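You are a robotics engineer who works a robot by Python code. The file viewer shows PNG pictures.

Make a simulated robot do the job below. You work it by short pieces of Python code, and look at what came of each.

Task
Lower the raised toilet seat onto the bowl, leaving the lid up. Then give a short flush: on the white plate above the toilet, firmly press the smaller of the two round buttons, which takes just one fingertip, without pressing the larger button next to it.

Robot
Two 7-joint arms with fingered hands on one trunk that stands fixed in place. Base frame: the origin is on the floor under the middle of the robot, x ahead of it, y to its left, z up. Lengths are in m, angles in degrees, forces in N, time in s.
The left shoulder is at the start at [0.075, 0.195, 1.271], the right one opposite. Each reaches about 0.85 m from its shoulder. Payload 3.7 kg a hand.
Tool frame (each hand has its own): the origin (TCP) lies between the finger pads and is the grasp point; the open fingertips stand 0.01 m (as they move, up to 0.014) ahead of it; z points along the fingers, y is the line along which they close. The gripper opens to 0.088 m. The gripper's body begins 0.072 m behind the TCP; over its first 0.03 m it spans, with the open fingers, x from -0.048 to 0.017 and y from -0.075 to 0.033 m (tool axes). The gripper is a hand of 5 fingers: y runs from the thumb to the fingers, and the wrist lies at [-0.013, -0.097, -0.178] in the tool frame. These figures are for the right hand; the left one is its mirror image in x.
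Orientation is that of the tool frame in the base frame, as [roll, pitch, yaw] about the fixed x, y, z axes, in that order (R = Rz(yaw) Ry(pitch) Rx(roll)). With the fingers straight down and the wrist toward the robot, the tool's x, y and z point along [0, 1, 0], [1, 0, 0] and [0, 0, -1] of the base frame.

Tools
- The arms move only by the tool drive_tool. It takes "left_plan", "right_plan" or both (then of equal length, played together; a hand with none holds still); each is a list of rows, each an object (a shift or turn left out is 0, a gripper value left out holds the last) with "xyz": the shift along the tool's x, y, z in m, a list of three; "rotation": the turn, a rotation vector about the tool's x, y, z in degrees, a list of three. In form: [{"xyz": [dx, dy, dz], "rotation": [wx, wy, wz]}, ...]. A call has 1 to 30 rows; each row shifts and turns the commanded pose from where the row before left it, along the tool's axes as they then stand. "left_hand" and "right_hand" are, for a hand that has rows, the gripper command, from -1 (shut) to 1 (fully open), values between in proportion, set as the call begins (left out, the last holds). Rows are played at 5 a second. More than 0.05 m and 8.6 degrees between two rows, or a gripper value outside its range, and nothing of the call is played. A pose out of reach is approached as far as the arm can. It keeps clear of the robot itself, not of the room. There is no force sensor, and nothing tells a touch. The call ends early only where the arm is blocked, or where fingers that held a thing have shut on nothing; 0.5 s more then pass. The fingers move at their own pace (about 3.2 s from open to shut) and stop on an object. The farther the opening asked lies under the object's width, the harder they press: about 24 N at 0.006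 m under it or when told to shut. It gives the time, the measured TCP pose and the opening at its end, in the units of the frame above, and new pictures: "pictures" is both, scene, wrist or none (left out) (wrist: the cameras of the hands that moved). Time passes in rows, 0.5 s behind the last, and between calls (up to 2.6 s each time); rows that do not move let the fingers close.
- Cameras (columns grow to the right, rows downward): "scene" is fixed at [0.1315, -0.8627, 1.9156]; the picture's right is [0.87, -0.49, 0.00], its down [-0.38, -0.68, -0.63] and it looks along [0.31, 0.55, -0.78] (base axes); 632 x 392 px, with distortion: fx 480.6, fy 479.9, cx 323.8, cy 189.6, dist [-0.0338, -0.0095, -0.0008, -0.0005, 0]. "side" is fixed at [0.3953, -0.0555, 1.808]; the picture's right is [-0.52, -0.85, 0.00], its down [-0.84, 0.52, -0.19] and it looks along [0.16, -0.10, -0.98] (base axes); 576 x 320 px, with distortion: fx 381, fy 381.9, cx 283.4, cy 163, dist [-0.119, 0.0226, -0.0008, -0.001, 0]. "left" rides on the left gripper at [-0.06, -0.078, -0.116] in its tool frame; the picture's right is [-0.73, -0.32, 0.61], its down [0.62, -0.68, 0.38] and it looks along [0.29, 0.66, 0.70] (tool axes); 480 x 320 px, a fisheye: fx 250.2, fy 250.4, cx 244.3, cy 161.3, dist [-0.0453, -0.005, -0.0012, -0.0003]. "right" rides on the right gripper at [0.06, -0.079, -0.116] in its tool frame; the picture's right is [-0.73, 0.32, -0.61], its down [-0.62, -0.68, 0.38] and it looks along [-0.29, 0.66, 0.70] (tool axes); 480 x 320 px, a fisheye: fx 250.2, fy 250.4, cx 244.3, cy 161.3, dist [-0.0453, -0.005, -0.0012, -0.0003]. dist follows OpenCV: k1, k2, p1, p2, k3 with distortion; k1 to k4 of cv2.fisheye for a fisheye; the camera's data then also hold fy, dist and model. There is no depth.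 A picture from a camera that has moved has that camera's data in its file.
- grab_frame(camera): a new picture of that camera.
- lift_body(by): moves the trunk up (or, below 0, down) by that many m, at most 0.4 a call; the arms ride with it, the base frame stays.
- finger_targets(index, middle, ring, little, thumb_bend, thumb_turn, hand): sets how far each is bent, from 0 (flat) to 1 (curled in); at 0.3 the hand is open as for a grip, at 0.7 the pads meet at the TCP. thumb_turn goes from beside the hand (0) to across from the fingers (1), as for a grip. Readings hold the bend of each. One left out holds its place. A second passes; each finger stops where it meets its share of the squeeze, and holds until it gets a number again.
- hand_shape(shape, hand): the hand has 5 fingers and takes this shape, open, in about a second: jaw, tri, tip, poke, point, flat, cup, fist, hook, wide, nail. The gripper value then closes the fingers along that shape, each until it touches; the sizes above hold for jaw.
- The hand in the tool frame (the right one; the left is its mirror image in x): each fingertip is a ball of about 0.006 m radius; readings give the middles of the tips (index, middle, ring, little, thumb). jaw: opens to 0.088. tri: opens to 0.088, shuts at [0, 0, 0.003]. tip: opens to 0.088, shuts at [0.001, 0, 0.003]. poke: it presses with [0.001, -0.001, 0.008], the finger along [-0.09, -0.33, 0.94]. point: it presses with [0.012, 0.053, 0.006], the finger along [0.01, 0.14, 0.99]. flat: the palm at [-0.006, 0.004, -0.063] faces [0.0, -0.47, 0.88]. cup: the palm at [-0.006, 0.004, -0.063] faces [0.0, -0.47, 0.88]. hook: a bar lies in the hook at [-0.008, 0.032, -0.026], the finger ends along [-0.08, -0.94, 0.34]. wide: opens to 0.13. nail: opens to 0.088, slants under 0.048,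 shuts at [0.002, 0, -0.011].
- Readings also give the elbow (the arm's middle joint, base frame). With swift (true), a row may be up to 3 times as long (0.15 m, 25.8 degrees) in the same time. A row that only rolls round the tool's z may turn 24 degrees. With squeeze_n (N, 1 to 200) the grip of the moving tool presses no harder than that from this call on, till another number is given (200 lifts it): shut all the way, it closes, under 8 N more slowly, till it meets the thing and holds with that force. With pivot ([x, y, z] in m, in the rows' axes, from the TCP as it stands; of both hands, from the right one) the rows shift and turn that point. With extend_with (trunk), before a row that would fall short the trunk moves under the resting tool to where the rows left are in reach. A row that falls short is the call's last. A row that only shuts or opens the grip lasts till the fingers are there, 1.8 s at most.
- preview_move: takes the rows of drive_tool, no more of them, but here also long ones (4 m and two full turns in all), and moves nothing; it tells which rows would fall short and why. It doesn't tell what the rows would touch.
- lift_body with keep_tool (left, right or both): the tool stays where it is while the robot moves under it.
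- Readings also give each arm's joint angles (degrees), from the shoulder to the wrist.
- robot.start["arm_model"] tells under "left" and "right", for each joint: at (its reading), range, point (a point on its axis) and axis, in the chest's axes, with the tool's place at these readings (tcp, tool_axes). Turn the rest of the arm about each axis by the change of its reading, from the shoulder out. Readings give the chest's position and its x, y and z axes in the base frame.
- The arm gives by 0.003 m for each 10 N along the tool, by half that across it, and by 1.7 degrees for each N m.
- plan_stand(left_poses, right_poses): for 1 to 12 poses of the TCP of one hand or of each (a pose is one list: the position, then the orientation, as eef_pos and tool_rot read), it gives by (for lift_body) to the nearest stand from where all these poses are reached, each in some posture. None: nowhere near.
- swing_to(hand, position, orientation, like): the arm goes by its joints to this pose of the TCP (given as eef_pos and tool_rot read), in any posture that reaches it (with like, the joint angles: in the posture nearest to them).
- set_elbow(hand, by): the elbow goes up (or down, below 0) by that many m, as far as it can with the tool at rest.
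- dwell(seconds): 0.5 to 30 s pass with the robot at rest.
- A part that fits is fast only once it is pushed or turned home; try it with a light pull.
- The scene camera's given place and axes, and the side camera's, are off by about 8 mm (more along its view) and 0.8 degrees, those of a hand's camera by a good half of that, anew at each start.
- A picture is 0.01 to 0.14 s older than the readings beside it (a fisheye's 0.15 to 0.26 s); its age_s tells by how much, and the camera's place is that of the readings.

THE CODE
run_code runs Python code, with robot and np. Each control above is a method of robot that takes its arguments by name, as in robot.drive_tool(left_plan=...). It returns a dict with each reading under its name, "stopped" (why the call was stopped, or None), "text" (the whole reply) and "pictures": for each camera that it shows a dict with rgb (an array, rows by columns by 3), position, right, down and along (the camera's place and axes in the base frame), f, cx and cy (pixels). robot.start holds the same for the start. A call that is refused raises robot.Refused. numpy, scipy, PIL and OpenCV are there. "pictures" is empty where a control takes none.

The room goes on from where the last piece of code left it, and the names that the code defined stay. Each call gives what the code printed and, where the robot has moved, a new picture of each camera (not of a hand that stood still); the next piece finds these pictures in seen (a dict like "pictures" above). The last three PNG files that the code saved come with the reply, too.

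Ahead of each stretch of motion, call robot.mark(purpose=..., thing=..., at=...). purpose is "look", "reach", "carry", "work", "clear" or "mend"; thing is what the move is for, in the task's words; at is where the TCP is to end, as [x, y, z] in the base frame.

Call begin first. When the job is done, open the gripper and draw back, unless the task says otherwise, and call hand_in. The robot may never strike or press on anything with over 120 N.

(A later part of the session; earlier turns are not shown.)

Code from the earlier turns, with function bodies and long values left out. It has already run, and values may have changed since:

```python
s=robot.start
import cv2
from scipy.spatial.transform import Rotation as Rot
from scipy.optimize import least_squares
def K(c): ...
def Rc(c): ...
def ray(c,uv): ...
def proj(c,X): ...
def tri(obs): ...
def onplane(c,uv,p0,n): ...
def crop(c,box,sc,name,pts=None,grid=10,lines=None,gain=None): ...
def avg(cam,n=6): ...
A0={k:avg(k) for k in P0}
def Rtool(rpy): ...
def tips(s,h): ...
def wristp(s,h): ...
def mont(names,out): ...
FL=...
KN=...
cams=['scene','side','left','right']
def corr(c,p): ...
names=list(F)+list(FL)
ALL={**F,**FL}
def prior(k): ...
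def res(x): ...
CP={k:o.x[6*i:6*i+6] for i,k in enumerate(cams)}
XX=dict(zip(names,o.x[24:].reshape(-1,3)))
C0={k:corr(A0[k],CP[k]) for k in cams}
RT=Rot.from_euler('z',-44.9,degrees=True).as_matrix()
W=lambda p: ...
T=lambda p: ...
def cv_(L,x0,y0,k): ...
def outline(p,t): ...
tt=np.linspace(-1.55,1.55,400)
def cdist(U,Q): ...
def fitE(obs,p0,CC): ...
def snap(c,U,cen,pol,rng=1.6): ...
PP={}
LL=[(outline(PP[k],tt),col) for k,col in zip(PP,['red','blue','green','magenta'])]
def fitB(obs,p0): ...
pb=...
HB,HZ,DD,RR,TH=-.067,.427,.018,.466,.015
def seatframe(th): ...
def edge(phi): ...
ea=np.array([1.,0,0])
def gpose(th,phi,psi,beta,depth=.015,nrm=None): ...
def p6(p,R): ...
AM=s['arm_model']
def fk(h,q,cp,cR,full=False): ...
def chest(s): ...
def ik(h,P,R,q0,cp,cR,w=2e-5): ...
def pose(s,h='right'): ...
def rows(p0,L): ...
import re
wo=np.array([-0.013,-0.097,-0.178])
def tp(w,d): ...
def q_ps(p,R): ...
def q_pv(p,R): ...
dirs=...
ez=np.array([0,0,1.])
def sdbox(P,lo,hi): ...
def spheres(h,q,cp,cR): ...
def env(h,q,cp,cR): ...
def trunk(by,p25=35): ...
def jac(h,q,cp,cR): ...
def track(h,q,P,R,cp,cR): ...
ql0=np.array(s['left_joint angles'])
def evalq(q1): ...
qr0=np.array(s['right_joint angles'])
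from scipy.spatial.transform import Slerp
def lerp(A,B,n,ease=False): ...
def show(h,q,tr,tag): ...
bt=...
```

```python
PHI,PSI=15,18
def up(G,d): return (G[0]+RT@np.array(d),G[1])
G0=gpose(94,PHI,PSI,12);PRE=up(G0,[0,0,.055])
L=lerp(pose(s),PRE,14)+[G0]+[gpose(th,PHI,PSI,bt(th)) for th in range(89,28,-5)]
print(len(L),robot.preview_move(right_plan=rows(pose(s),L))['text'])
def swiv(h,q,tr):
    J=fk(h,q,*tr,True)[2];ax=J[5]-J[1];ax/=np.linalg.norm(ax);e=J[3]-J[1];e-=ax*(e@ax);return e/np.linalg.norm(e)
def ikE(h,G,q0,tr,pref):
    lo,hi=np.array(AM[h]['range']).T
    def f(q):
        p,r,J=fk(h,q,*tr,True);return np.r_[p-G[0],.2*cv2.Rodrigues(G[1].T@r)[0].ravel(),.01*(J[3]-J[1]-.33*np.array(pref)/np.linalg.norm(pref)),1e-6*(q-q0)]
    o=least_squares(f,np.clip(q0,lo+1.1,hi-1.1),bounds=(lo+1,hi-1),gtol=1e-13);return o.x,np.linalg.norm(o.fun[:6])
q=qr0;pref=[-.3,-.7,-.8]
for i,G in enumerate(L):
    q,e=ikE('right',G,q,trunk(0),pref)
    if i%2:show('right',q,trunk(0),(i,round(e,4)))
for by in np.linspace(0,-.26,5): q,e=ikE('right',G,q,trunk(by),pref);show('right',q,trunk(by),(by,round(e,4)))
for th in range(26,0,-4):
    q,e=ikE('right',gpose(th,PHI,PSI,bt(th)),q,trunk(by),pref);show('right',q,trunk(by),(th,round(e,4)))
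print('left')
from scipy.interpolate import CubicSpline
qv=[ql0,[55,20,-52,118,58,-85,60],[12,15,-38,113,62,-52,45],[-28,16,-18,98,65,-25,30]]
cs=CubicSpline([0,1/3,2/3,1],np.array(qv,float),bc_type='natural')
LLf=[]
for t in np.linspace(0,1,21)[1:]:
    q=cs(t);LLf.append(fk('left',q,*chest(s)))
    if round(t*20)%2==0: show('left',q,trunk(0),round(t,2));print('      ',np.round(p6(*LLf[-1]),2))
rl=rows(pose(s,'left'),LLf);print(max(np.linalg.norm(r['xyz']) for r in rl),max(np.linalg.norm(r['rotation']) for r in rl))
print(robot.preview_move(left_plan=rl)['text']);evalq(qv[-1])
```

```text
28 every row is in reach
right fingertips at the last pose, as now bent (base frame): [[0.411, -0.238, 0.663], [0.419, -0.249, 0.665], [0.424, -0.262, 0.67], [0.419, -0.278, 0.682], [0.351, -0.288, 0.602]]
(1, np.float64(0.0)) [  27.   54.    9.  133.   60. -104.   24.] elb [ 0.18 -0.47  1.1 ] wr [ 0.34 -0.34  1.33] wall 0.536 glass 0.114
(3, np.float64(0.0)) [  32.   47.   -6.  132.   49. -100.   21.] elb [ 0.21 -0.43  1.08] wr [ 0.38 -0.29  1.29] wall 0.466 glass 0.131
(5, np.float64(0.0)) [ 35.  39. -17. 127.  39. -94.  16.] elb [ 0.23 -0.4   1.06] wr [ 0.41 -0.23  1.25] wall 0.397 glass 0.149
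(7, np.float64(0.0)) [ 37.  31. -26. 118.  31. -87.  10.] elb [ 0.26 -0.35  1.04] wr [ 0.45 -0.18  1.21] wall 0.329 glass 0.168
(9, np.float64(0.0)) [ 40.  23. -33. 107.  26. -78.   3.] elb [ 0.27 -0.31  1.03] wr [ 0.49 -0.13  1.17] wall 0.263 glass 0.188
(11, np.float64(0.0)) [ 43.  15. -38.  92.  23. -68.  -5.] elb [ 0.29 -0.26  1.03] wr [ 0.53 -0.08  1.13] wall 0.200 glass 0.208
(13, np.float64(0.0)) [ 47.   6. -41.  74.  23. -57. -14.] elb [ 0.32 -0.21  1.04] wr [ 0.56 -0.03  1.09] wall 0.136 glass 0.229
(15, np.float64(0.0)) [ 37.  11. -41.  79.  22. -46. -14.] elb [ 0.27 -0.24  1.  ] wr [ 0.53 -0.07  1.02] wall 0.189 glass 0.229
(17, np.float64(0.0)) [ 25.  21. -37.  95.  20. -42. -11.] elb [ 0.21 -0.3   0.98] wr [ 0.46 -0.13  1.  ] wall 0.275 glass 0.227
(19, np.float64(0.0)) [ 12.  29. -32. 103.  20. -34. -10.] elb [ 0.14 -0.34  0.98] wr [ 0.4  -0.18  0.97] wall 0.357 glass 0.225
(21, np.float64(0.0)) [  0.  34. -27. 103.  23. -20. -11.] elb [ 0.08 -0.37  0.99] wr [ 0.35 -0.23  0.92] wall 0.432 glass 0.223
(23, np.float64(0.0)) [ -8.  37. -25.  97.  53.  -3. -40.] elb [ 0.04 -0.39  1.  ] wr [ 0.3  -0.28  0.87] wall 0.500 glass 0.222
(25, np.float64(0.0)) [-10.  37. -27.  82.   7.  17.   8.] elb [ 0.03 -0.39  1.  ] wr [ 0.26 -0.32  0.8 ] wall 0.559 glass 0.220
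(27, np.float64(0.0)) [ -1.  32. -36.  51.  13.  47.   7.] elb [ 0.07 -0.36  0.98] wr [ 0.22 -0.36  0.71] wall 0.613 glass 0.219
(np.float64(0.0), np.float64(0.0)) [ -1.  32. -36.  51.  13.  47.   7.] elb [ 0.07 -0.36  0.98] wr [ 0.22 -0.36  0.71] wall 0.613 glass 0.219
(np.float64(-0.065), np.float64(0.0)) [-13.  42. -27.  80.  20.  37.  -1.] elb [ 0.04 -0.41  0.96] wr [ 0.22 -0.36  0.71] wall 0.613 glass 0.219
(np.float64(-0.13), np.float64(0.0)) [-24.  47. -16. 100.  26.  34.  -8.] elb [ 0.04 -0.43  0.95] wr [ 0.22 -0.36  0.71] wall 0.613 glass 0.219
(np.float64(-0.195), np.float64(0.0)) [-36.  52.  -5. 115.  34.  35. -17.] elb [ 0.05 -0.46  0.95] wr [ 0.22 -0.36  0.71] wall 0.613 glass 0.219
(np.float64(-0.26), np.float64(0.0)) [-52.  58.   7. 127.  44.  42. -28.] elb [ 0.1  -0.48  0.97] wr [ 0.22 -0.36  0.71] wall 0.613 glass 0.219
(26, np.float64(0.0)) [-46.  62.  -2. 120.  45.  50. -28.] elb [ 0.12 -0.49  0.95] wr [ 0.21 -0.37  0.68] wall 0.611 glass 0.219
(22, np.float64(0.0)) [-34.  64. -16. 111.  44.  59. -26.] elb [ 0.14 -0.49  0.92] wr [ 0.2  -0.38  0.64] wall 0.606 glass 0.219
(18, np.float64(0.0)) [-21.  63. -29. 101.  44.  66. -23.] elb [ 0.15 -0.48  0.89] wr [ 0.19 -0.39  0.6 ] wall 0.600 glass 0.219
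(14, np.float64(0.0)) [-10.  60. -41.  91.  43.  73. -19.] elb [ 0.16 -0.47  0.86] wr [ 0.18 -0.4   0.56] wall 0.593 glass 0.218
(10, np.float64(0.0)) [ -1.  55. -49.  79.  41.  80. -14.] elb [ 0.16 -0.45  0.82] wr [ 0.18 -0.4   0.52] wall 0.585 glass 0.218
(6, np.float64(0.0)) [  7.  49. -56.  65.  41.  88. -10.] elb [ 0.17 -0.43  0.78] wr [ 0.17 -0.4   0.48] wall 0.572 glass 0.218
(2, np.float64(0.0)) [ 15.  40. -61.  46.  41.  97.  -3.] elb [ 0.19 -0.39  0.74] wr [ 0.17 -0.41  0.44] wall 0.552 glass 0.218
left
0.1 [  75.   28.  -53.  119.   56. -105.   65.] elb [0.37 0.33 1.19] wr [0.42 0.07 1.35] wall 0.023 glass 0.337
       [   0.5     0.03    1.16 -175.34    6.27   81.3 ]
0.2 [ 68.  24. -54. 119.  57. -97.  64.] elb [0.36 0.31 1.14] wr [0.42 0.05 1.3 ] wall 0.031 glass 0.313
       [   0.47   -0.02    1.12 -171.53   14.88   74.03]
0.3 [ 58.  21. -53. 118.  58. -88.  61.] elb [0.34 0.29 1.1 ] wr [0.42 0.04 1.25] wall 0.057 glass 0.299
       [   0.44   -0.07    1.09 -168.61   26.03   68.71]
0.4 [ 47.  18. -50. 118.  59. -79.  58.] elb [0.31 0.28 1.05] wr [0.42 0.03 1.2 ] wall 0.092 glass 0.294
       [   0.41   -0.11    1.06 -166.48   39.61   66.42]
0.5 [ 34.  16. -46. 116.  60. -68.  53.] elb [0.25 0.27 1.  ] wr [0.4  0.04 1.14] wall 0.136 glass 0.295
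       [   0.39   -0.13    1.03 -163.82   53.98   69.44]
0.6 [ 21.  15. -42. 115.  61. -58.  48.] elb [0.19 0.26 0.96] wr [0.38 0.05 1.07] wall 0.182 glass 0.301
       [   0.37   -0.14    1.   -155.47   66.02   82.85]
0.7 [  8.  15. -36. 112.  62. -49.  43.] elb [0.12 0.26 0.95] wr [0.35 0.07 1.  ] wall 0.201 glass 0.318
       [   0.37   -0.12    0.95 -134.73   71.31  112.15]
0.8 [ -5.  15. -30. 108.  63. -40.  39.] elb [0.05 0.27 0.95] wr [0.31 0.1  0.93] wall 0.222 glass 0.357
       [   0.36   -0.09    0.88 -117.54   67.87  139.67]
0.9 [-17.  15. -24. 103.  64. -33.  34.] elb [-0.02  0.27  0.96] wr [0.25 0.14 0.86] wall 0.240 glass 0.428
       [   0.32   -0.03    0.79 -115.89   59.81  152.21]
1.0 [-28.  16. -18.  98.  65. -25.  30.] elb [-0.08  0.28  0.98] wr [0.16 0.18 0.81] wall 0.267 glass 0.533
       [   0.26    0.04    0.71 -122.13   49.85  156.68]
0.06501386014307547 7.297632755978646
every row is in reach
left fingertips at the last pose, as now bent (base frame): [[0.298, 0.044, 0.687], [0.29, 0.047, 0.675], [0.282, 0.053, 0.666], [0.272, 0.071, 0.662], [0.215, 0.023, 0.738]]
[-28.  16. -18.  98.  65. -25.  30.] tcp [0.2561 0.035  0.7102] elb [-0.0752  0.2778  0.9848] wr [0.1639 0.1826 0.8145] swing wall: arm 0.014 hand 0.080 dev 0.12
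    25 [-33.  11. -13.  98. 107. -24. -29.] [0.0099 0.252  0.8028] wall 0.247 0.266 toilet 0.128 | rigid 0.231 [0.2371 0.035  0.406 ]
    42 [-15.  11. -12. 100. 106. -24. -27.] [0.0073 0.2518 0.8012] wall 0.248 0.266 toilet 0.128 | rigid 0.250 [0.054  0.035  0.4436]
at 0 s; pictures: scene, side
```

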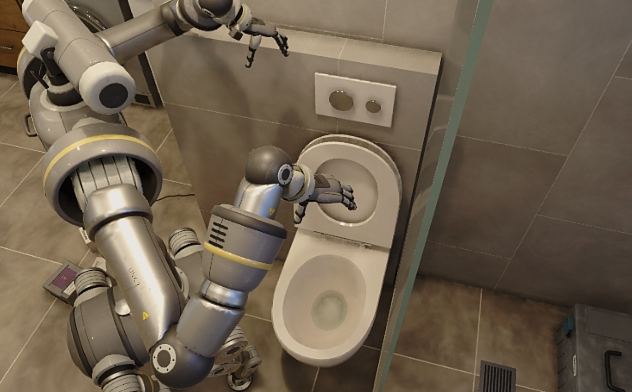

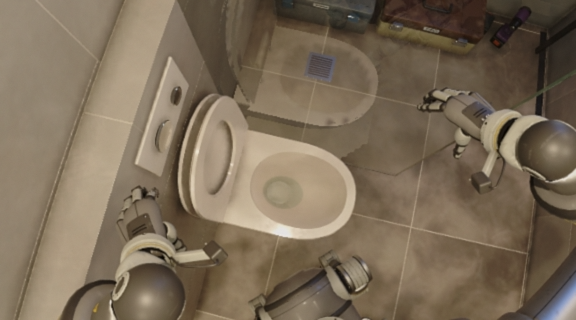

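```python
PL=pose(s,'left');woL=wo*[-1,1,1]
RLf=Rot.from_euler('z',-25,degrees=True).as_matrix()@Rot.from_euler('y',-38,degrees=True).as_matrix()@PL[1]
w0=PL[0]+PL[1]@woL;w1=np.array([.36,-.07,1.25]);w2=np.array([.18,.19,.84]);SL=Slerp([0,1],Rot.from_matrix([PL[1],RLf]))
N=24;NL=20
ez_=lambda t:.5*t+.5*(3*t**2-2*t**3)
LLf=[];LR=[];SR=Slerp([0,1],Rot.from_matrix([pose(s)[1],gpose(94,PHI,PSI,8)[1]]))
G0=gpose(94,PHI,PSI,8,depth=.017,nrm=.001);er,en=seatframe(94);PRE=up(G0,er*.06)
for i in range(1,N+1):
    t=ez_(min(i/NL,1));R=SL(t).as_matrix();LLf.append(((1-t)**2*w0+2*t*(1-t)*w1+t*t*w2-R@woL,R))
    u=ez_(np.clip((i-8)/(N-8),0,1));c=PRE[0]+[-.07,-.08,.12];LR.append(((1-u)**2*pose(s)[0]+2*u*(1-u)*c+u*u*PRE[0],SR(u).as_matrix()))
def worst(G):
    S=np.array([.0755,.1955,1.271]);w=G[0]+G[1]@woL;d=np.linalg.norm(w-S);ax=(w-S)/d;x=(d*d+.334**2-.309**2)/(2*d);r=np.sqrt(.334**2-x*x)
    e1=np.cross(ax,ez);e1/=np.linalg.norm(e1);e2=np.cross(ax,e1);a=np.linspace(0,6.283,200)[:,None]
    return (sdbox(T(S+ax*x+r*(np.cos(a)*e1+np.sin(a)*e2)),[-.655,.009,-1],[.214,.3,1.149])-.046).min()
ql,qr=ql0,qr0
for i,(A,B) in enumerate(zip(LLf,LR)):
    ql,e=ikE('left',A,ql,trunk(0),[-.3,.7,-.8]);qr,_=ikE('right',B,qr,trunk(0),pref)
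    c1,r1=spheres('left',ql,*trunk(0));c2,r2=spheres('right',qr,*trunk(0))
    print(i,ql.round(),A[0].round(2),'worst %.3f wall %.3f arms %.3f'%(worst(A),env('left',ql,*trunk(0))['wall'].min(),(np.linalg.norm(c1[:,None]-c2,axis=2)-r1[:,None]-r2).min()))
rl=rows(PL,LLf);rr=rows(pose(s),LR)
mx=lambda rl:(max(np.linalg.norm(r['xyz']) for r in rl),max(np.linalg.norm(r['rotation']) for r in rl))
print(mx(rl),mx(rr));print(robot.preview_move(left_plan=rl,right_plan=rr)['text']);evalq(ql)
```

```text
0 [  79.   30.  -51.  121.   52. -114.   66.] [0.51 0.07 1.21] worst 0.025 wall 0.032 arms 0.295
1 [  77.   28.  -51.  122.   48. -114.   65.] [0.51 0.06 1.2 ] worst 0.025 wall 0.028 arms 0.284
2 [  74.   25.  -50.  123.   44. -114.   65.] [0.51 0.05 1.19] worst 0.026 wall 0.026 arms 0.272
3 [  70.   23.  -50.  124.   38. -114.   63.] [0.51 0.03 1.17] worst 0.025 wall 0.030 arms 0.260
4 [  65.   20.  -49.  125.   31. -114.   59.] [0.5  0.02 1.16] worst 0.024 wall 0.046 arms 0.251
5 [  57.   15.  -46.  127.   21. -114.   53.] [0.5  0.01 1.14] worst 0.023 wall 0.074 arms 0.244
6 [  46.    8.  -40.  128.    7. -113.   40.] [ 0.5  -0.    1.12] worst 0.021 wall 0.128 arms 0.243
7 [  40.    8.  -41.  130.    2. -108.   38.] [ 0.49 -0.01  1.1 ] worst 0.019 wall 0.145 arms 0.247
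8 [  34.    9.  -43.  132.   -2. -101.   37.] [ 0.48 -0.01  1.07] worst 0.016 wall 0.155 arms 0.233
9 [ 28.  11. -44. 133.  -6. -94.  36.] [ 0.47 -0.01  1.05] worst 0.014 wall 0.163 arms 0.221
10 [ 21.  14. -45. 134. -10. -85.  36.] [ 0.46 -0.01  1.02] worst 0.012 wall 0.171 arms 0.215
11 [ 14.  18. -45. 134. -13. -76.  37.] [ 0.45 -0.01  0.99] worst 0.011 wall 0.176 arms 0.217
12 [  8.  22. -46. 133. -17. -66.  40.] [0.43 0.   0.96] worst 0.010 wall 0.181 arms 0.223
13 [  2.  26. -45. 130. -22. -55.  44.] [0.42 0.01 0.92] worst 0.011 wall 0.184 arms 0.216
14 [ -3.  30. -45. 127. -29. -45.  50.] [0.41 0.03 0.89] worst 0.014 wall 0.186 arms 0.216
15 [ -7.  33. -44. 123. -38. -37.  59.] [0.39 0.04 0.86] worst 0.019 wall 0.186 arms 0.225
16 [-10.  35. -44. 118. -52. -30.  72.] [0.38 0.06 0.83] worst 0.025 wall 0.186 arms 0.241
17 [-12.  37. -44. 113. -68. -26.  89.] [0.36 0.07 0.8 ] worst 0.032 wall 0.186 arms 0.254
18 [-13.  38. -45. 108. -86. -25. 107.] [0.35 0.09 0.78] worst 0.040 wall 0.185 arms 0.266
19 [ -14.   39.  -45.  103. -100.  -26.  121.] [0.34 0.1  0.76] worst 0.047 wall 0.183 arms 0.277
20 [ -14.   39.  -45.  103. -100.  -26.  121.] [0.34 0.1  0.76] worst 0.047 wall 0.183 arms 0.265
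21 [ -14.   39.  -45.  103. -100.  -26.  121.] [0.34 0.1  0.76] worst 0.047 wall 0.183 arms 0.255
22 [ -14.   39.  -45.  103. -100.  -26.  121.] [0.34 0.1  0.76] worst 0.047 wall 0.183 arms 0.248
23 [ -14.   39.  -45.  103. -100.  -26.  121.] [0.34 0.1  0.76] worst 0.047 wall 0.183 arms 0.243
(np.float64(0.03748614270487112), np.float64(2.8212875548530856)) (np.float64(0.04739539191150735), np.float64(3.8998191733601866))
every row is in reach
left fingertips at the last pose, as now bent (base frame): [[0.376, 0.079, 0.789], [0.383, 0.091, 0.788], [0.388, 0.104, 0.791], [0.383, 0.121, 0.802], [0.307, 0.116, 0.728]]
right fingertips at the last pose, as now bent (base frame): [[0.705, 0.065, 0.931], [0.715, 0.057, 0.934], [0.724, 0.048, 0.941], [0.727, 0.041, 0.96], [0.641, -0.011, 0.927]]
[-13.828   38.5048 -45.1268 103.452  -99.6011 -26.3144 121.1592] tcp [0.3432 0.0997 0.7595] elb [0.0082 0.3856 1.0052] wr [0.1801 0.1897 0.8399] swing wall: arm 0.010 hand -0.054 dev 0.18
    25 [ -15.   42.  -52.  106. -122.  -47.  130.] [0.1184 0.4017 0.7855] wall 0.144 0.183 toilet 0.097 | rigid 0.155 [0.3363 0.0997 0.4194]
    42 [   0.   41.  -48.  107. -125.  -45.  131.] [0.1065 0.3976 0.7858] wall 0.156 0.183 toilet 0.097 | rigid 0.184 [0.1523 0.0997 0.4251]
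at 0 s; pictures: scene, side
```

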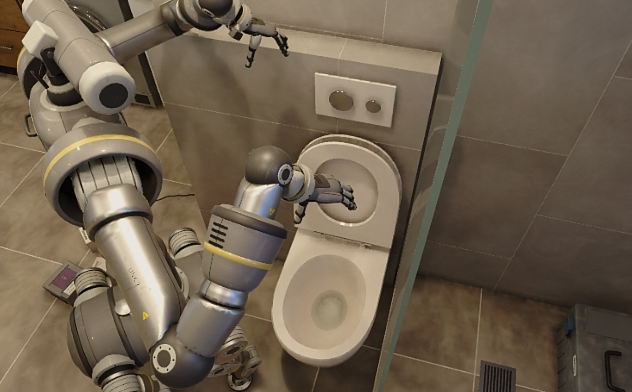

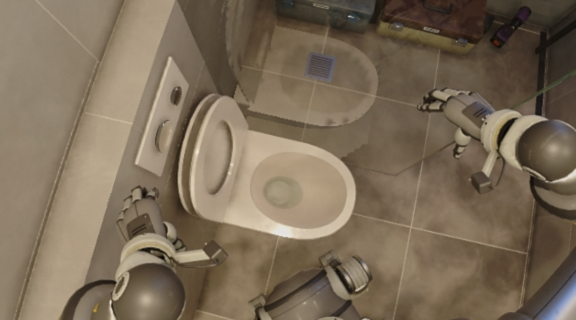

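```python
w1=np.array([.37,-.15,1.22]);w2=np.array([.16,.19,.85]);N=22;NL=20
G0=gpose(94,PHI,PSI,16,depth=.02,nrm=.001);PRE=up(G0,[-.01,-.025,.055]);SR=Slerp([0,1],Rot.from_matrix([pose(s)[1],PRE[1]]))
LLf=[];LR=[]
for i in range(1,N+1):
    t=ez_(min(i/NL,1));R=SL(1-(1-t)**2).as_matrix();LLf.append(((1-t)**2*w0+2*t*(1-t)*w1+t*t*w2-R@woL,R))
    u=ez_(np.clip((i-6)/(N-6),0,1));c=PRE[0]+[-.09,-.12,.12];LR.append(((1-u)**2*pose(s)[0]+2*u*(1-u)*c+u*u*PRE[0],SR(u).as_matrix()))
ql,qr=ql0,qr0;dm=[]
for A,B in zip(LLf,LR):
    ql,e=ikE('left',A,ql,trunk(0),[-.3,.7,-.8]);qr,_=ikE('right',B,qr,trunk(0),pref)
    c1,r1=spheres('left',ql,*trunk(0));c2,r2=spheres('right',qr,*trunk(0))
    dm.append((worst(A),(np.linalg.norm(c1[:,None]-c2,axis=2)-r1[:,None]-r2).min()))
dm=np.min(dm,0);rl=rows(PL,LLf);rr=rows(pose(s),LR);print(dm,mx(rl),mx(rr))
pv=robot.preview_move(left_plan=rl,right_plan=rr)['text'];print(pv)
if pv.startswith('every') and dm[0]>.02 and dm[1]>.12:
    robot.mark(purpose='reach',thing='toilet seat',at=PRE[0].tolist())
    s1=robot.drive_tool(left_plan=rl,right_plan=rr,right_hand=-1+2*.038/.088);CMD=LR[-1];print(s1['text']);print(p6(*CMD))
```

```text
[0.0257 0.1156] (np.float64(0.04322806734831634), np.float64(3.8195717453763955)) (np.float64(0.043095268217734635), np.float64(4.076871085261699))
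every row is in reach
left fingertips at the last pose, as now bent (base frame): [[0.356, 0.079, 0.799], [0.364, 0.091, 0.798], [0.368, 0.104, 0.801], [0.363, 0.121, 0.812], [0.287, 0.116, 0.738]]
right fingertips at the last pose, as now bent (base frame): [[0.675, 0.052, 0.93], [0.686, 0.044, 0.933], [0.694, 0.035, 0.94], [0.696, 0.026, 0.959], [0.615, -0.025, 0.913]]
at 0 s; pictures: scene, side
```

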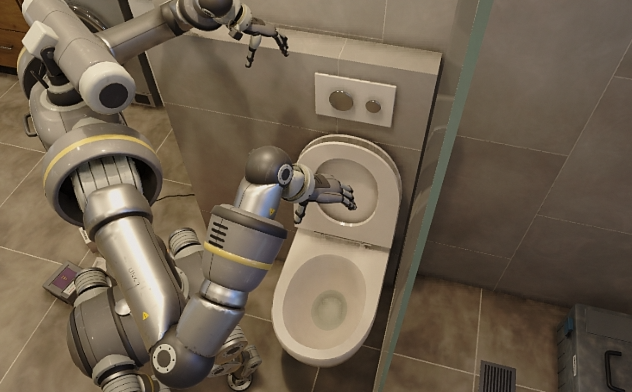

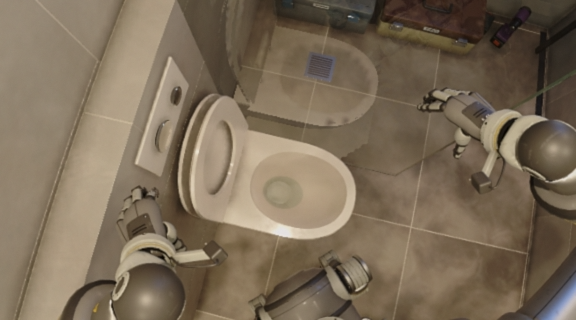

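```python
robot.mark(purpose='reach',thing='toilet seat',at=PRE[0].tolist())
s1=robot.drive_tool(left_plan=rl,right_plan=rr,right_hand=-1+2*.038/.088);CMD=LR[-1];print(s1['text']);print(p6(*CMD))
```

```text
clock: 5.5
left_eef_pos: [0.3237, 0.1012, 0.7693]
left_tool_rot: [142.1, 0.2, 64.8]
left_opening: 0.0877
left_shape: jaw
left_bend: [0.3, 0.3, 0.3, 0.3, 0.3, 0.97]
left_fingertips: [[-0.0044, 0.0495, 0.0022], [0.0089, 0.0505, 0.0022], [0.023, 0.0497, 0.0004], [0.0363, 0.048, -0.0158], [-0.0005, -0.0498, 0.0014]]
left_joint angles: [35.1, 47.4, -114.7, 106.8, -73.1, -68.0, 123.2]
left_elbow: [0.1896, 0.4205, 1.0523]
right_eef_pos: [0.6483, 0.0136, 0.924]
right_tool_rot: [168.2, 18.2, 136.2]
right_opening: 0.0384
right_shape: jaw
right_bend: [0.52, 0.53, 0.52, 0.53, 0.52, 1.0]
right_fingertips: [[0.0058, 0.0248, 0.0039], [-0.009, 0.0254, 0.0024], [-0.0227, 0.0257, 0.0003], [-0.0359, 0.0271, -0.0098], [0.0004, -0.0266, 0.002]]
right_joint angles: [49.9, 18.6, -56.9, 84.2, 26.9, -49.4, 1.4]
right_elbow: [0.3147, -0.2768, 1.0537]
left joints allow a turn about the tool's z of: [110.0, -200.0]
right joints allow a turn about the tool's z of: [110.0, -100.0]
trunk travel left (down, up): [-0.289, 0.126]
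chest position: [0.0556, 0.0004, 1.273]
chest axes: [[0.9965, 0.0, -0.0837], [0.0, 1.0, 0.0001], [0.0837, -0.0001, 0.9965]]
[0.6469489814593182, 0.011931253372140509, 0.9230892714880373, 168.20512845003844, 17.95465690018349, 136.39840099106053]
at 6 s; pictures: scene, right, left, side
```

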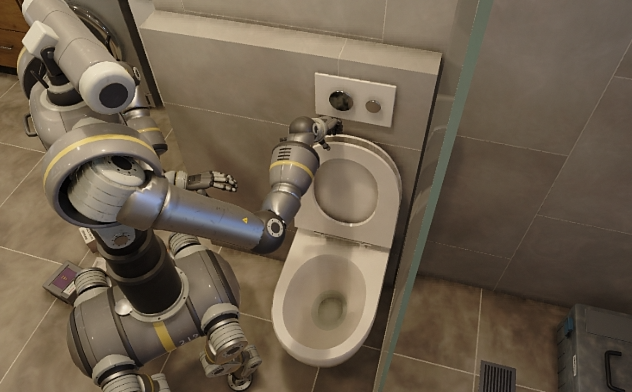

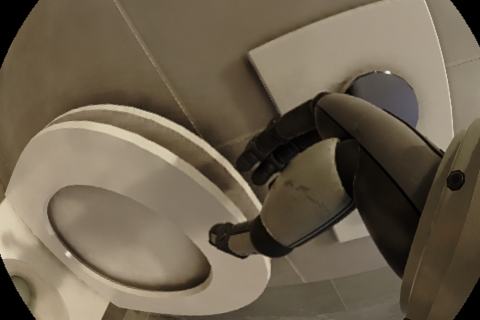

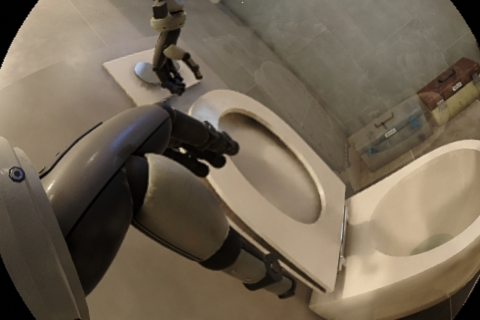

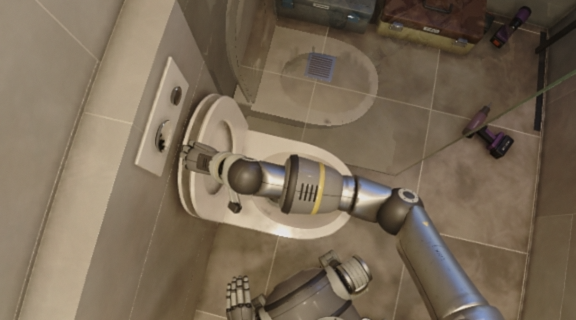

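```python
A1={k:avg(k,4) for k in cams};C1={k:corr(A1[k],CP[k]) for k in cams}
pl=np.array([XX[k] for k in ['TL','TR','BR','BL','TL']]);pl=np.vstack([np.linspace(pl[i],pl[i+1],20) for i in range(4)])
LL2=LL+[(pl,'cyan'),(W(np.linspace([-.19,HB,HZ],[.19,HB,HZ],20)),'yellow'),(outline(pb,tt),'orange')]
tp1=tips(s1,'right');print(T(tp1))
crop(C1['right'],(0,20,340,300),4,'a.png',tp1,lines=LL2,grid=20,gain=.7)
crop(C1['left'],(95,0,265,140),6,'t1.bmp',tp1,lines=LL2,gain=.8);crop(C1['side'],(160,115,250,215),8,'t2.bmp',tp1,lines=LL2);mont(['t1.bmp','t2.bmp'],'b.png')
crop(C1['left'],(270,130,480,320),6,'c.png',lines=LL2)
```

```text
scene 1.0816846365586037
side 1.0823330138609513
left 1.075473028787778
right 1.4900387591953959
[[-0.06   -0.0511  0.9234]
 [-0.0465 -0.0506  0.9295]
 [-0.0341 -0.0505  0.9358]
 [-0.0248 -0.051   0.9496]
 [-0.0512 -0.1016  0.9168]]
at 6 s; pictures: a.png, b.png, c.png
```

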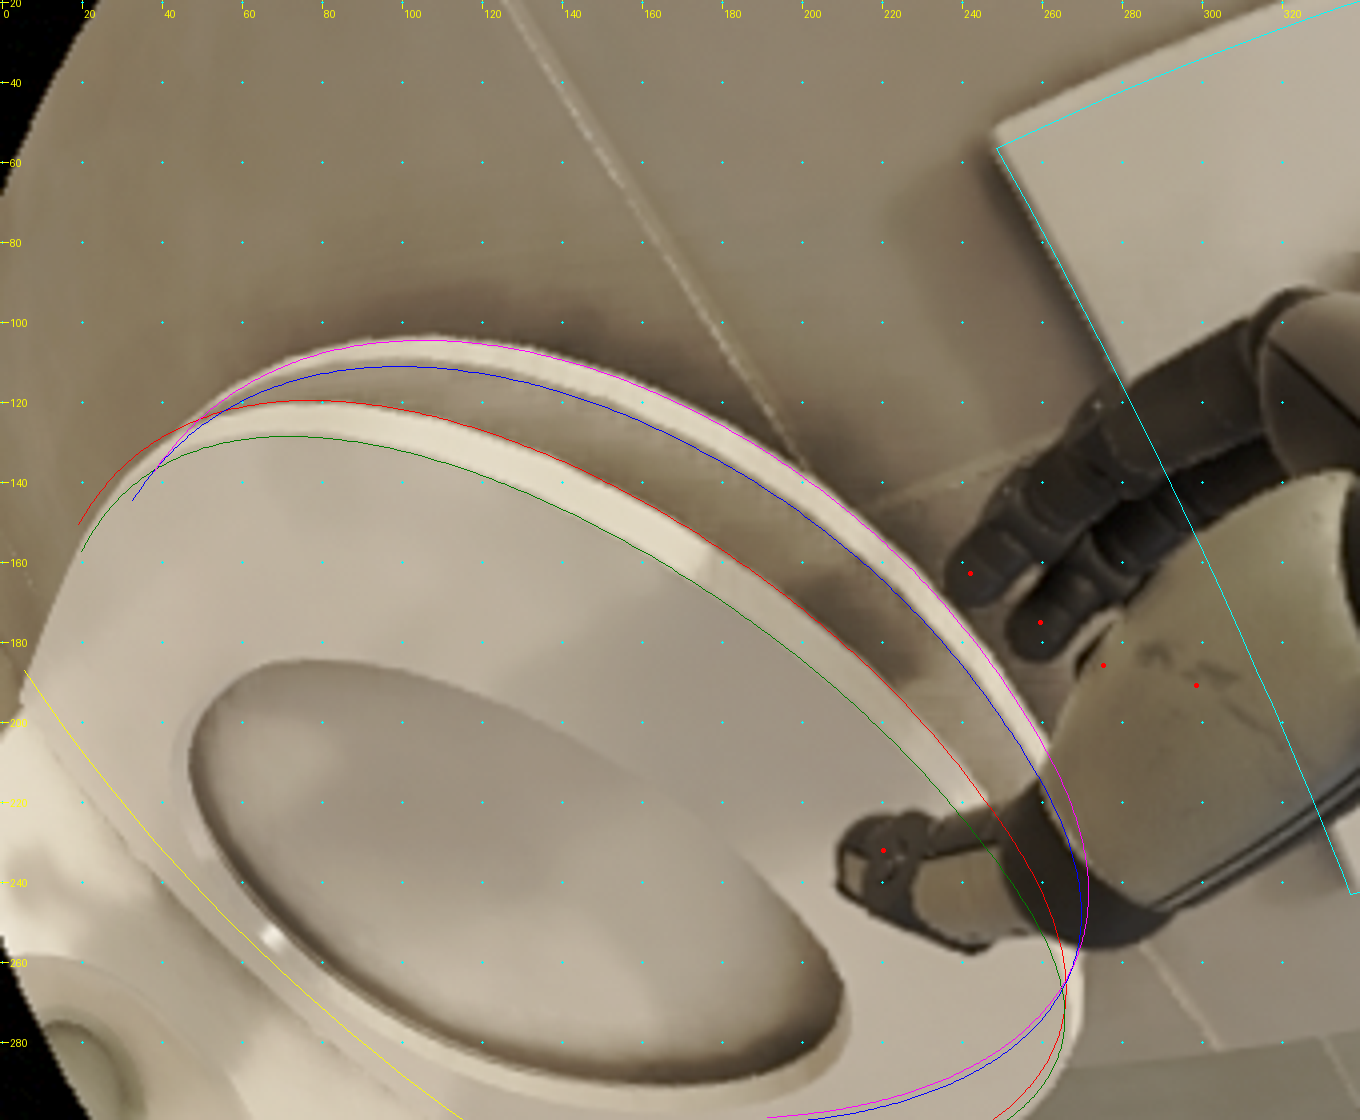

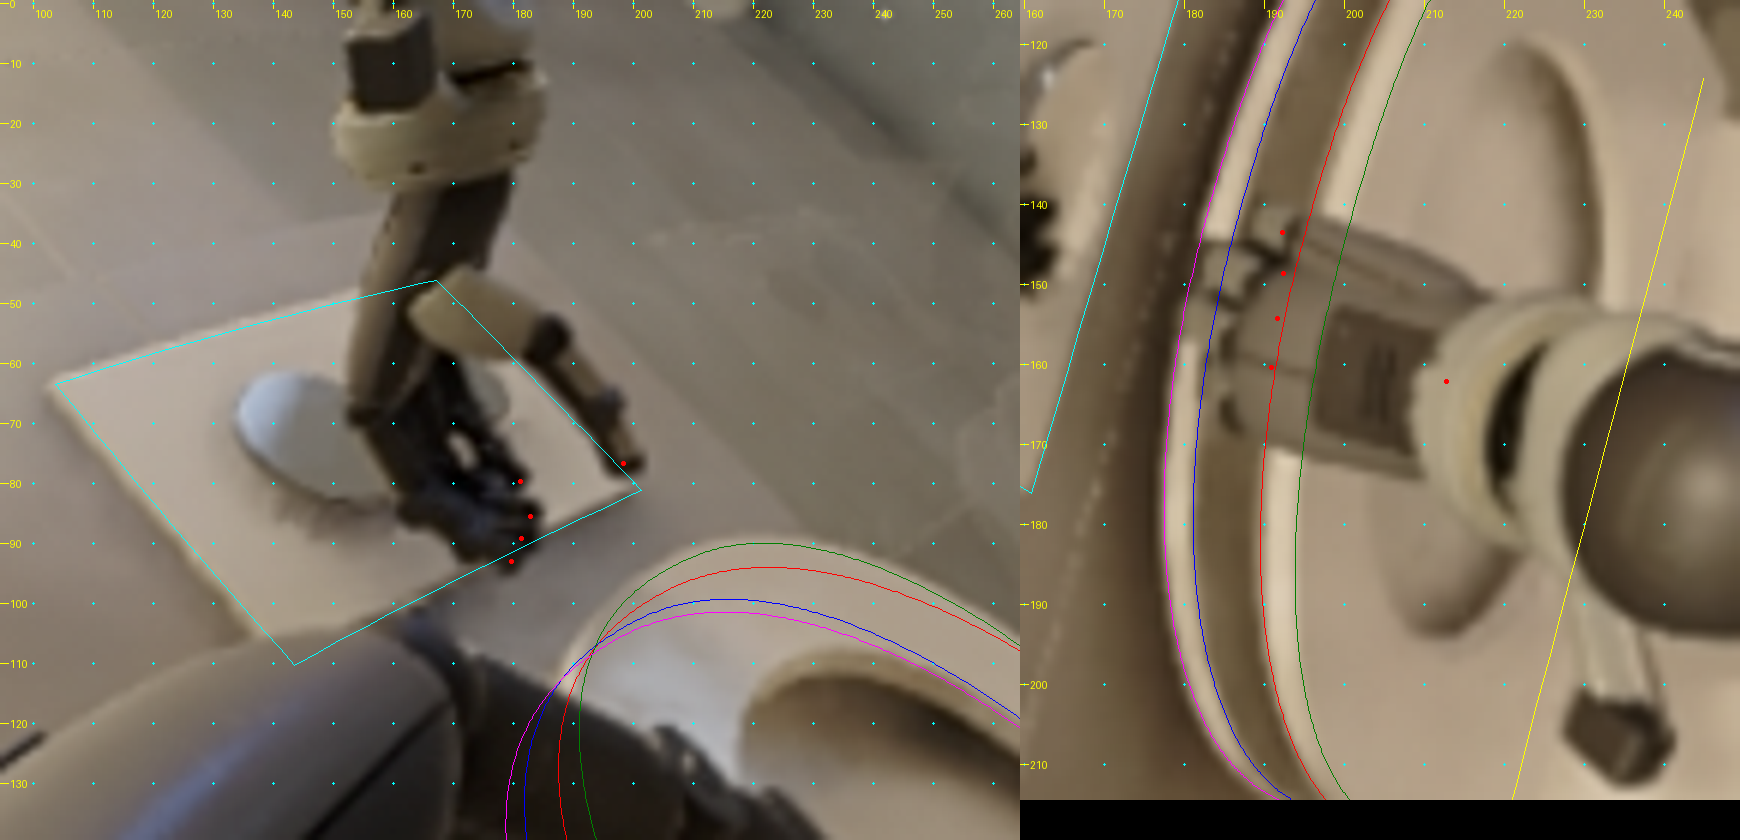

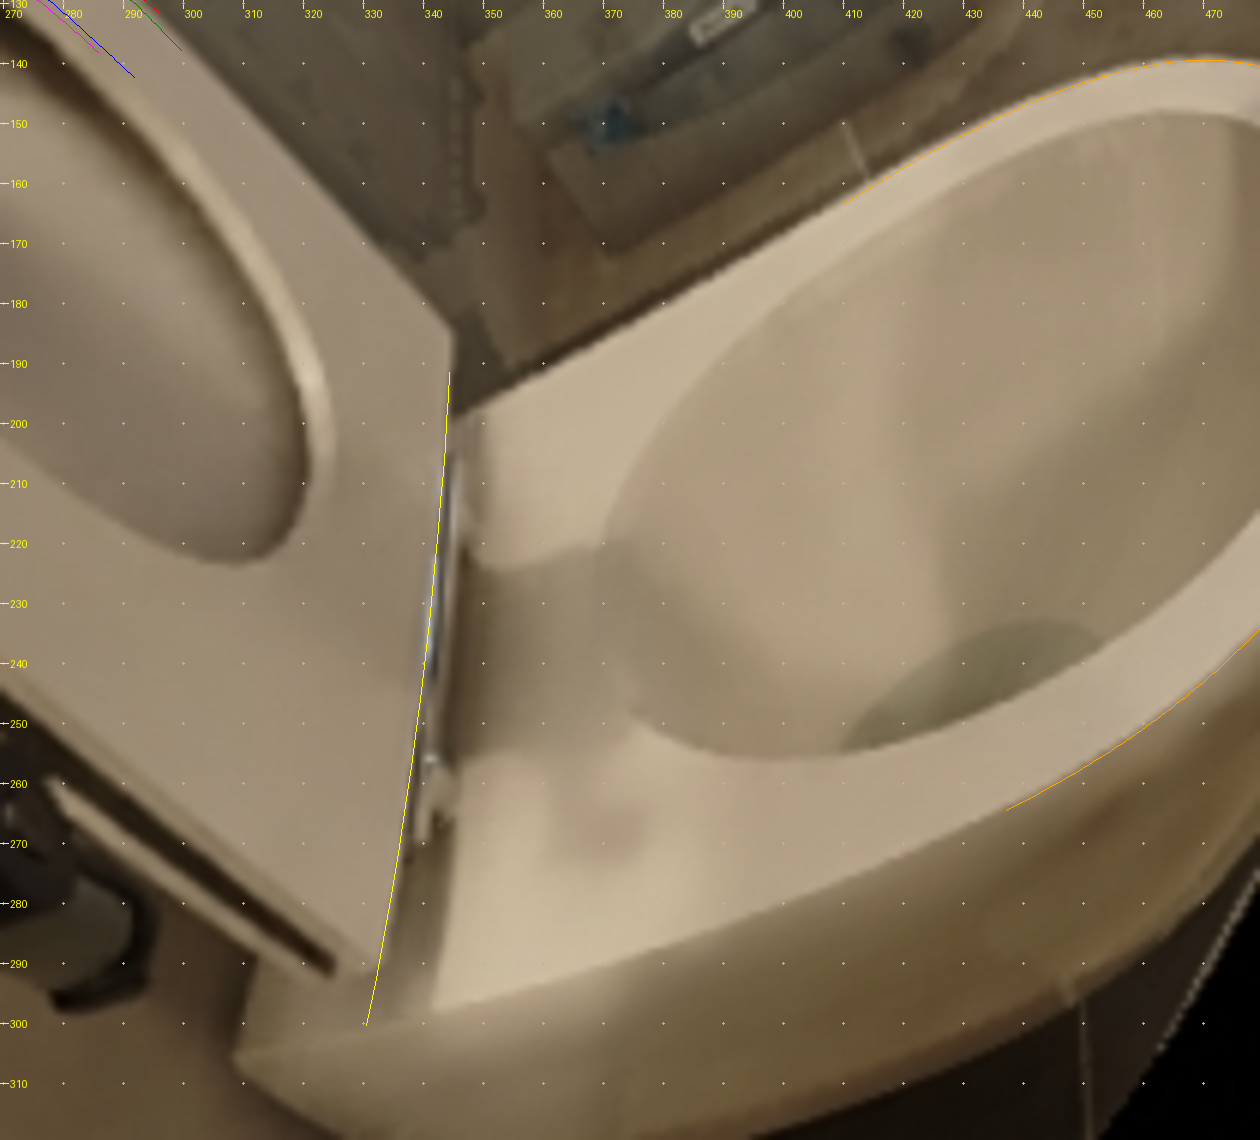

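```python
VIEWS={k:(k,A0[k]) for k in cams};VIEWS.update(left1=('left',A1['left']),right1=('right',A1['right']))
ALL['BL']['right1']=(247.3,51.3);ALL['TL']['left1']=(102.6,62.8);ALL['BR']['left1']=(200.5,79.8);ALL['seatBR']['left1']=(345.3,184.5);ALL['seatBL']['left1']=(331.8,292)
KN+=[('right1',tp1[0],(242.5,163.3),1.2),('right1',tp1[1],(258.3,177.5),1.2),('left1',tp1[4],(199,76.3),.7),('left1',tp1[0],(179.3,92.3),.8)]
def BA():
    global CP,XX,CV
    vs=list(VIEWS);nv=len(vs)
    def mk(x): return {v:corr(VIEWS[v][1],x[6*cams.index(VIEWS[v][0]):][:6]+x[24+6*i:30+6*i]) for i,v in enumerate(vs)}
    def res(x):
        C=mk(x);X=dict(zip(names,x[24+6*nv:].reshape(-1,3)));r=[]
        for i,k in enumerate(cams): r+=list(x[6*i:6*i+6]/prior(k))
        r+=list((x[24:24+6*nv].reshape(-1,6)/([.0006]*3+[.0015]*3)).ravel())
        for k in names:
            for c,uv in ALL[k].items(): r+=list((proj(C[c],X[k])-uv)/.5)
            if k in FL: r.append(X[k][2]/.002)
        for c,P,uv,sg in KN: r+=list((proj(C[c],P)-uv)/sg)
        r+=[(X['TL'][2]-X['TR'][2])/.0005,(X['BL'][2]-X['BR'][2])/.0005,(X['seatBL'][2]-X['seatBR'][2])/.001]+list((X['TL']-X['BL'])[:2]/.0005)+list((X['TR']-X['BR'])[:2]/.0005)
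        return np.array(r)
    o=least_squares(res,np.r_[np.concatenate([CP[k] for k in cams]),np.zeros(6*nv),np.concatenate([XX[k] for k in names])],x_scale=.01)
    CP={k:o.x[6*i:6*i+6] for i,k in enumerate(cams)};XX=dict(zip(names,o.x[24+6*nv:].reshape(-1,3)));CV=mk(o.x);print(o.cost,np.abs(o.fun).max())
    for k in names[:9]:print(k,T(XX[k]))
BA()
for k,pol in [('sb',-1),('sf',1),('lf',1),('lb',-1)]:
    for it in range(3):
        ob={c:snap(CV[c],proj(CV[c],outline(PP[k],np.linspace(-.95,.95 if c!='right1' else .15,50))),proj(CV[c],W([0,-.07,.6])),pol,1.6 if c!='right1' else 3) for c in cams+['right1']}
        PP[k],e=fitE(ob,PP[k],CV)
    print(k,PP[k],e,np.degrees(PP[k][3]))
P1,R1=pose(s1)
for nm,x,uv in [('idx mcp,pip,dip,tip',.008,[(155,68),(163.5,85),(173,91.5),(179.3,92.3)]),('thumb',.002,[(166,50),(186,55.5),(195.5,67.5),(199,76.3)])]:
    print(nm,(onplane(CV['left1'],np.array(uv),P1+R1[:,0]*x,R1[:,0])-P1)@R1)
print('idx from right cam',(onplane(CV['right1'],np.array([(318,113),(280,130),(256,148),(242.5,163.3),(274,119),(250,141)]),P1+R1[:,0]*.007,R1[:,0])-P1)@R1)
hob={'left1':np.array([(344.8,208),(342.8,236),(341,256),(339,270)]),'scene':np.array([(314,231.5),(345,238.8),(370,244.6)]),'right':np.array([(65,134.3),(84,134),(94,133.2)])}
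o=least_squares(lambda p:np.concatenate([cdist(proj(CV[c],W(np.linspace([-.2,*p],[.2,*p],200))),Q) for c,Q in hob.items()]),[HB,HZ]);print('hinge',o.x,o.fun,np.sqrt(np.diag(np.linalg.inv(o.jac.T@o.jac))))
ob={c:snap(CV[c],proj(CV[c],outline(pb,np.linspace(-1.45,1.45,60))),proj(CV[c],W([0,-.3,.42])),-1) for c in ['scene','side','right']};ob['left1']=np.array([(430,151),(450,142),(470,138.8),(440,263.3),(460,251.3),(475,239.5)])
pb,e=fitB(ob,pb);print(pb,e)
```

```text
32.274226286804094 1.989984240163284
TL [-0.1172 -0.0013  1.0933]
TR [ 0.1112 -0.0002  1.0934]
BR [ 0.1108 -0.0003  0.9482]
BL [-0.1177 -0.0011  0.9483]
small [ 0.0557 -0.0079  1.0185]
big [-0.0382 -0.01    1.0216]
seatBR [ 0.1784 -0.0841  0.4499]
grout [-0.0524  0.0078  1.1491]
seatBL [-0.1868 -0.0828  0.4495]
sb [-0.0015 -0.0404  0.8918  0.1157  0.1824  0.2189  2.1512] 0.3849489533930476 6.629183637388126
sf [-0.0021 -0.0538  0.8945  0.0513  0.1817  0.2513  2.2287] 0.24818411747320324 2.938063794303182
lf [-0.0028 -0.019   0.8936  0.0803  0.1802  0.2371  2.2165] 0.30446583572174435 4.601211484007083
lb [-0.002  -0.0094  0.8938  0.0951  0.1819  0.2305  2.199 ] 0.26948820478436797 5.449417676825536
idx mcp,pip,dip,tip [[ 0.008   0.0255 -0.0664]
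 [ 0.008   0.0389 -0.0292]
 [ 0.008   0.0336 -0.0063]
 [ 0.008   0.0243  0.0031]]
thumb [[ 0.002  -0.0153 -0.0774]
 [ 0.002  -0.0375 -0.0438]
 [ 0.002  -0.0351 -0.0145]
 [ 0.002  -0.028   0.0032]]
idx from right cam [[ 0.007   0.0242 -0.0607]
 [ 0.007   0.033  -0.0306]
 [ 0.007   0.0298 -0.0101]
 [ 0.007   0.0208 -0.0011]
 [ 0.007   0.0562 -0.0172]
 [ 0.007   0.0471  0.0046]]
hinge [-0.0785  0.4334] [ 0.5214  0.0584 -0.5209 -0.5118  0.5745  0.333   0.2115 -0.2928 -0.3139  0.3801] [0.0117 0.0178]
Traceback (most recent call last):
  File "code19", line 35, in <module>
    pb,e=fitB(ob,pb);print(pb,e)
         ~~~~^^^^^^^
  File "code8", line 8, in fitB
    o=least_squares(f,p0,x_scale=[.01]*6+[.1],loss='soft_l1');return o.x,np.sqrt(np.mean(o.fun**2))*.3
  File "code8", line 7, in <lambda>
    f=lambda p:np.concatenate([cdist(proj(C0[c],outline(p,tt)),Q)/.3 for c,Q in obs.items()]+[[(p[3]+np.pi/2)/.001,(p[6]-2.25)/.1]])
                                          ~~^^^
KeyError: 'left1'
at 6 s; pictures: none, as the robot has not moved
```

```python
HB,HZ,DD,RR,TH0,AC=-.0675,.4295,.017,.465,93.8,-.0025
def GP(th,beta,pt,depth,nrm,phi=None,psi=None):
    # pose that puts tool point pt at 'depth' inside the seat's edge and 'nrm' above its underside
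    p,R=gpose(th,PHI if phi is None else phi,PSI if psi is None else psi,beta,depth,nrm);return p+RT[:,0]*AC-R@np.array(pt),R
def seatco(P,th):
    er,en=seatframe(th);t=T(P).reshape(-1,3)-[AC,HB,HZ];u=np.linspace(-1.55,1.55,3000);n=2.25
    Eo=np.c_[.1823*np.sign(u)*np.abs(np.sin(u))**(2/n),RR-.2475*(1-np.cos(u)**(2/n))]
    return np.c_[cdist(Eo,np.c_[t[:,0],t@er]),t@en+DD]
PSI=15
G1=GP(TH0,20,[-.002,.025,.003],.016,.0232)
ft=np.array(s1['right_fingertips']);print(T(G1[0]+ft@G1[1].T));print(seatco(G1[0]+ft@G1[1].T,TH0))
robot.mark(purpose='reach',thing='toilet seat',at=G1[0].tolist())
s2=robot.set_elbow(hand='left',by=-.04);print(s2['stopped'],s2['left_elbow'],s2['left_joint angles'],s2['right_eef_pos'])
er,en=seatframe(TH0)
cur=pose(s2);A=up(G1,er*.026)
L=lerp(cur,A,3)+[up(G1,er*d) for d in(.018,.011,.005,0)]
s3=robot.drive_tool(right_plan=rows(cur,L));print(s3['text']);print(p6(*G1));print(seatco(tips(s3,'right'),TH0))
```

```text
[[-0.0543 -0.032   0.8691]
 [-0.0404 -0.0316  0.8744]
 [-0.0277 -0.0316  0.88  ]
 [-0.0175 -0.0329  0.8932]
 [-0.045  -0.0817  0.8585]]
[[ 0.0167  0.0233]
 [ 0.0151  0.0234]
 [ 0.0118  0.0229]
 [-0.0003  0.0208]
 [ 0.0327 -0.0256]]
None [0.0114, 0.4048, 1.0186] [-13.1, 42.7, -50.7, 106.7, -95.4, -31.7, 118.5] [0.6484, 0.0134, 0.9235]
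clock: 9.4
left_eef_pos: [0.3237, 0.1009, 0.7695]
left_tool_rot: [142.2, 0.1, 64.9]
left_opening: 0.0877
left_shape: jaw
left_bend: [0.3, 0.3, 0.3, 0.3, 0.3, 0.97]
left_fingertips: [[-0.0044, 0.0495, 0.0022], [0.0089, 0.0505, 0.0022], [0.023, 0.0497, 0.0004], [0.0363, 0.048, -0.0158], [-0.0005, -0.0498, 0.0014]]
left_joint angles: [-13.0, 42.7, -50.8, 106.7, -95.4, -31.8, 118.5]
left_elbow: [0.0103, 0.4041, 1.0166]
right_eef_pos: [0.6636, 0.0214, 0.8664]
right_tool_rot: [163.8, 14.9, 136.1]
right_opening: 0.0376
right_shape: jaw
right_bend: [0.52, 0.54, 0.52, 0.53, 0.52, 1.0]
right_fingertips: [[0.0058, 0.0248, 0.0039], [-0.0086, 0.0238, 0.0031], [-0.0227, 0.0257, 0.0003], [-0.0359, 0.0271, -0.0098], [0.0004, -0.0266, 0.002]]
right_joint angles: [47.7, 15.4, -57.6, 71.0, 31.2, -33.8, -4.1]
right_elbow: [0.3109, -0.2571, 1.0434]
right joints allow a turn about the tool's z of: [90.0, -80.0]
trunk travel left (down, up): [-0.289, 0.126]
chest position: [0.0539, 0.0, 1.2732]
chest axes: [[0.9966, 0.0, -0.0824], [0.0, 1.0, 0.0002], [0.0824, -0.0002, 0.9966]]
[0.6663397275103853, 0.02286661885882187, 0.8675390842471986, 163.9336357897288, 14.966250015987457, 136.11735370393978]
[[ 0.0176  0.0204]
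 [ 0.0174  0.0192]
 [ 0.0129  0.02  ]
 [ 0.0009  0.0179]
 [ 0.0338 -0.0285]]
at 9 s; pictures: scene, right, side
```

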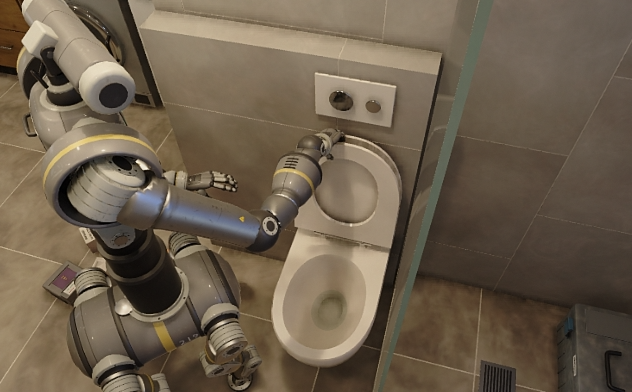

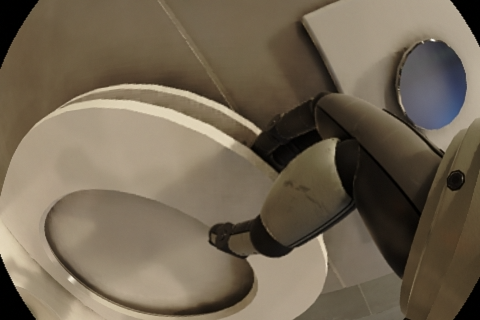

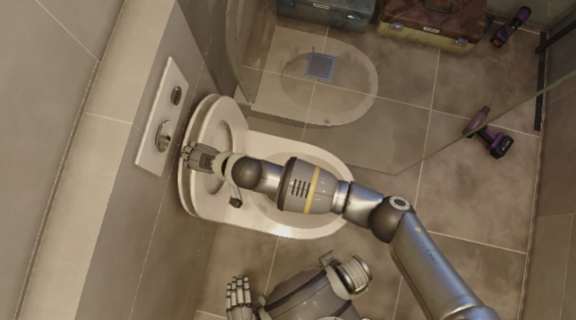

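```python
def views(n=2): 
    out={}
    for k in cams:
        fr=[robot.grab_frame(camera=k)['pictures'][k] for _ in range(n)];c=dict(fr[-1]);c['rgb']=np.mean([f['rgb'] for f in fr],axis=0).round().astype(np.uint8);out[k]=corr(c,CP[k]);out[k]['raw']=c
    return out
def seatline(th,nrm):
    er,en=seatframe(th);u=np.linspace(-1.57,1.57,300);n=2.23
    a=.182*np.sign(u)*np.abs(np.sin(u))**(2/n);r=RR-.25*(1-np.cos(u)**(2/n))
    a=np.r_[[-.182]*30,a,[.182]*30];r=np.r_[np.linspace(.02,.21,30),r,np.linspace(.21,.02,30)]
    return W(np.array([AC,HB,HZ])+a[:,None]*ea+r[:,None]*er+(nrm-DD)*en)
def SLN(th): return [(seatline(th,0),'green'),(seatline(th,.014),'red'),(outline(PP['lf'],tt),'blue'),(outline(PP['lb'],tt),'magenta')]
C=views();t3=tips(s3,'right')
crop(C['right'],(100,50,380,280),5,'a.png',t3,lines=SLN(TH0),grid=20,gain=.6)
crop(C['left'],(115,20,265,150),6,'t1.bmp',t3,lines=SLN(TH0),gain=.8);crop(C['side'],(160,115,250,215),8,'t2.bmp',t3,lines=SLN(TH0));mont(['t1.bmp','t2.bmp'],'b.png')
```

```text
at 9 s; pictures: a.png, b.png
```

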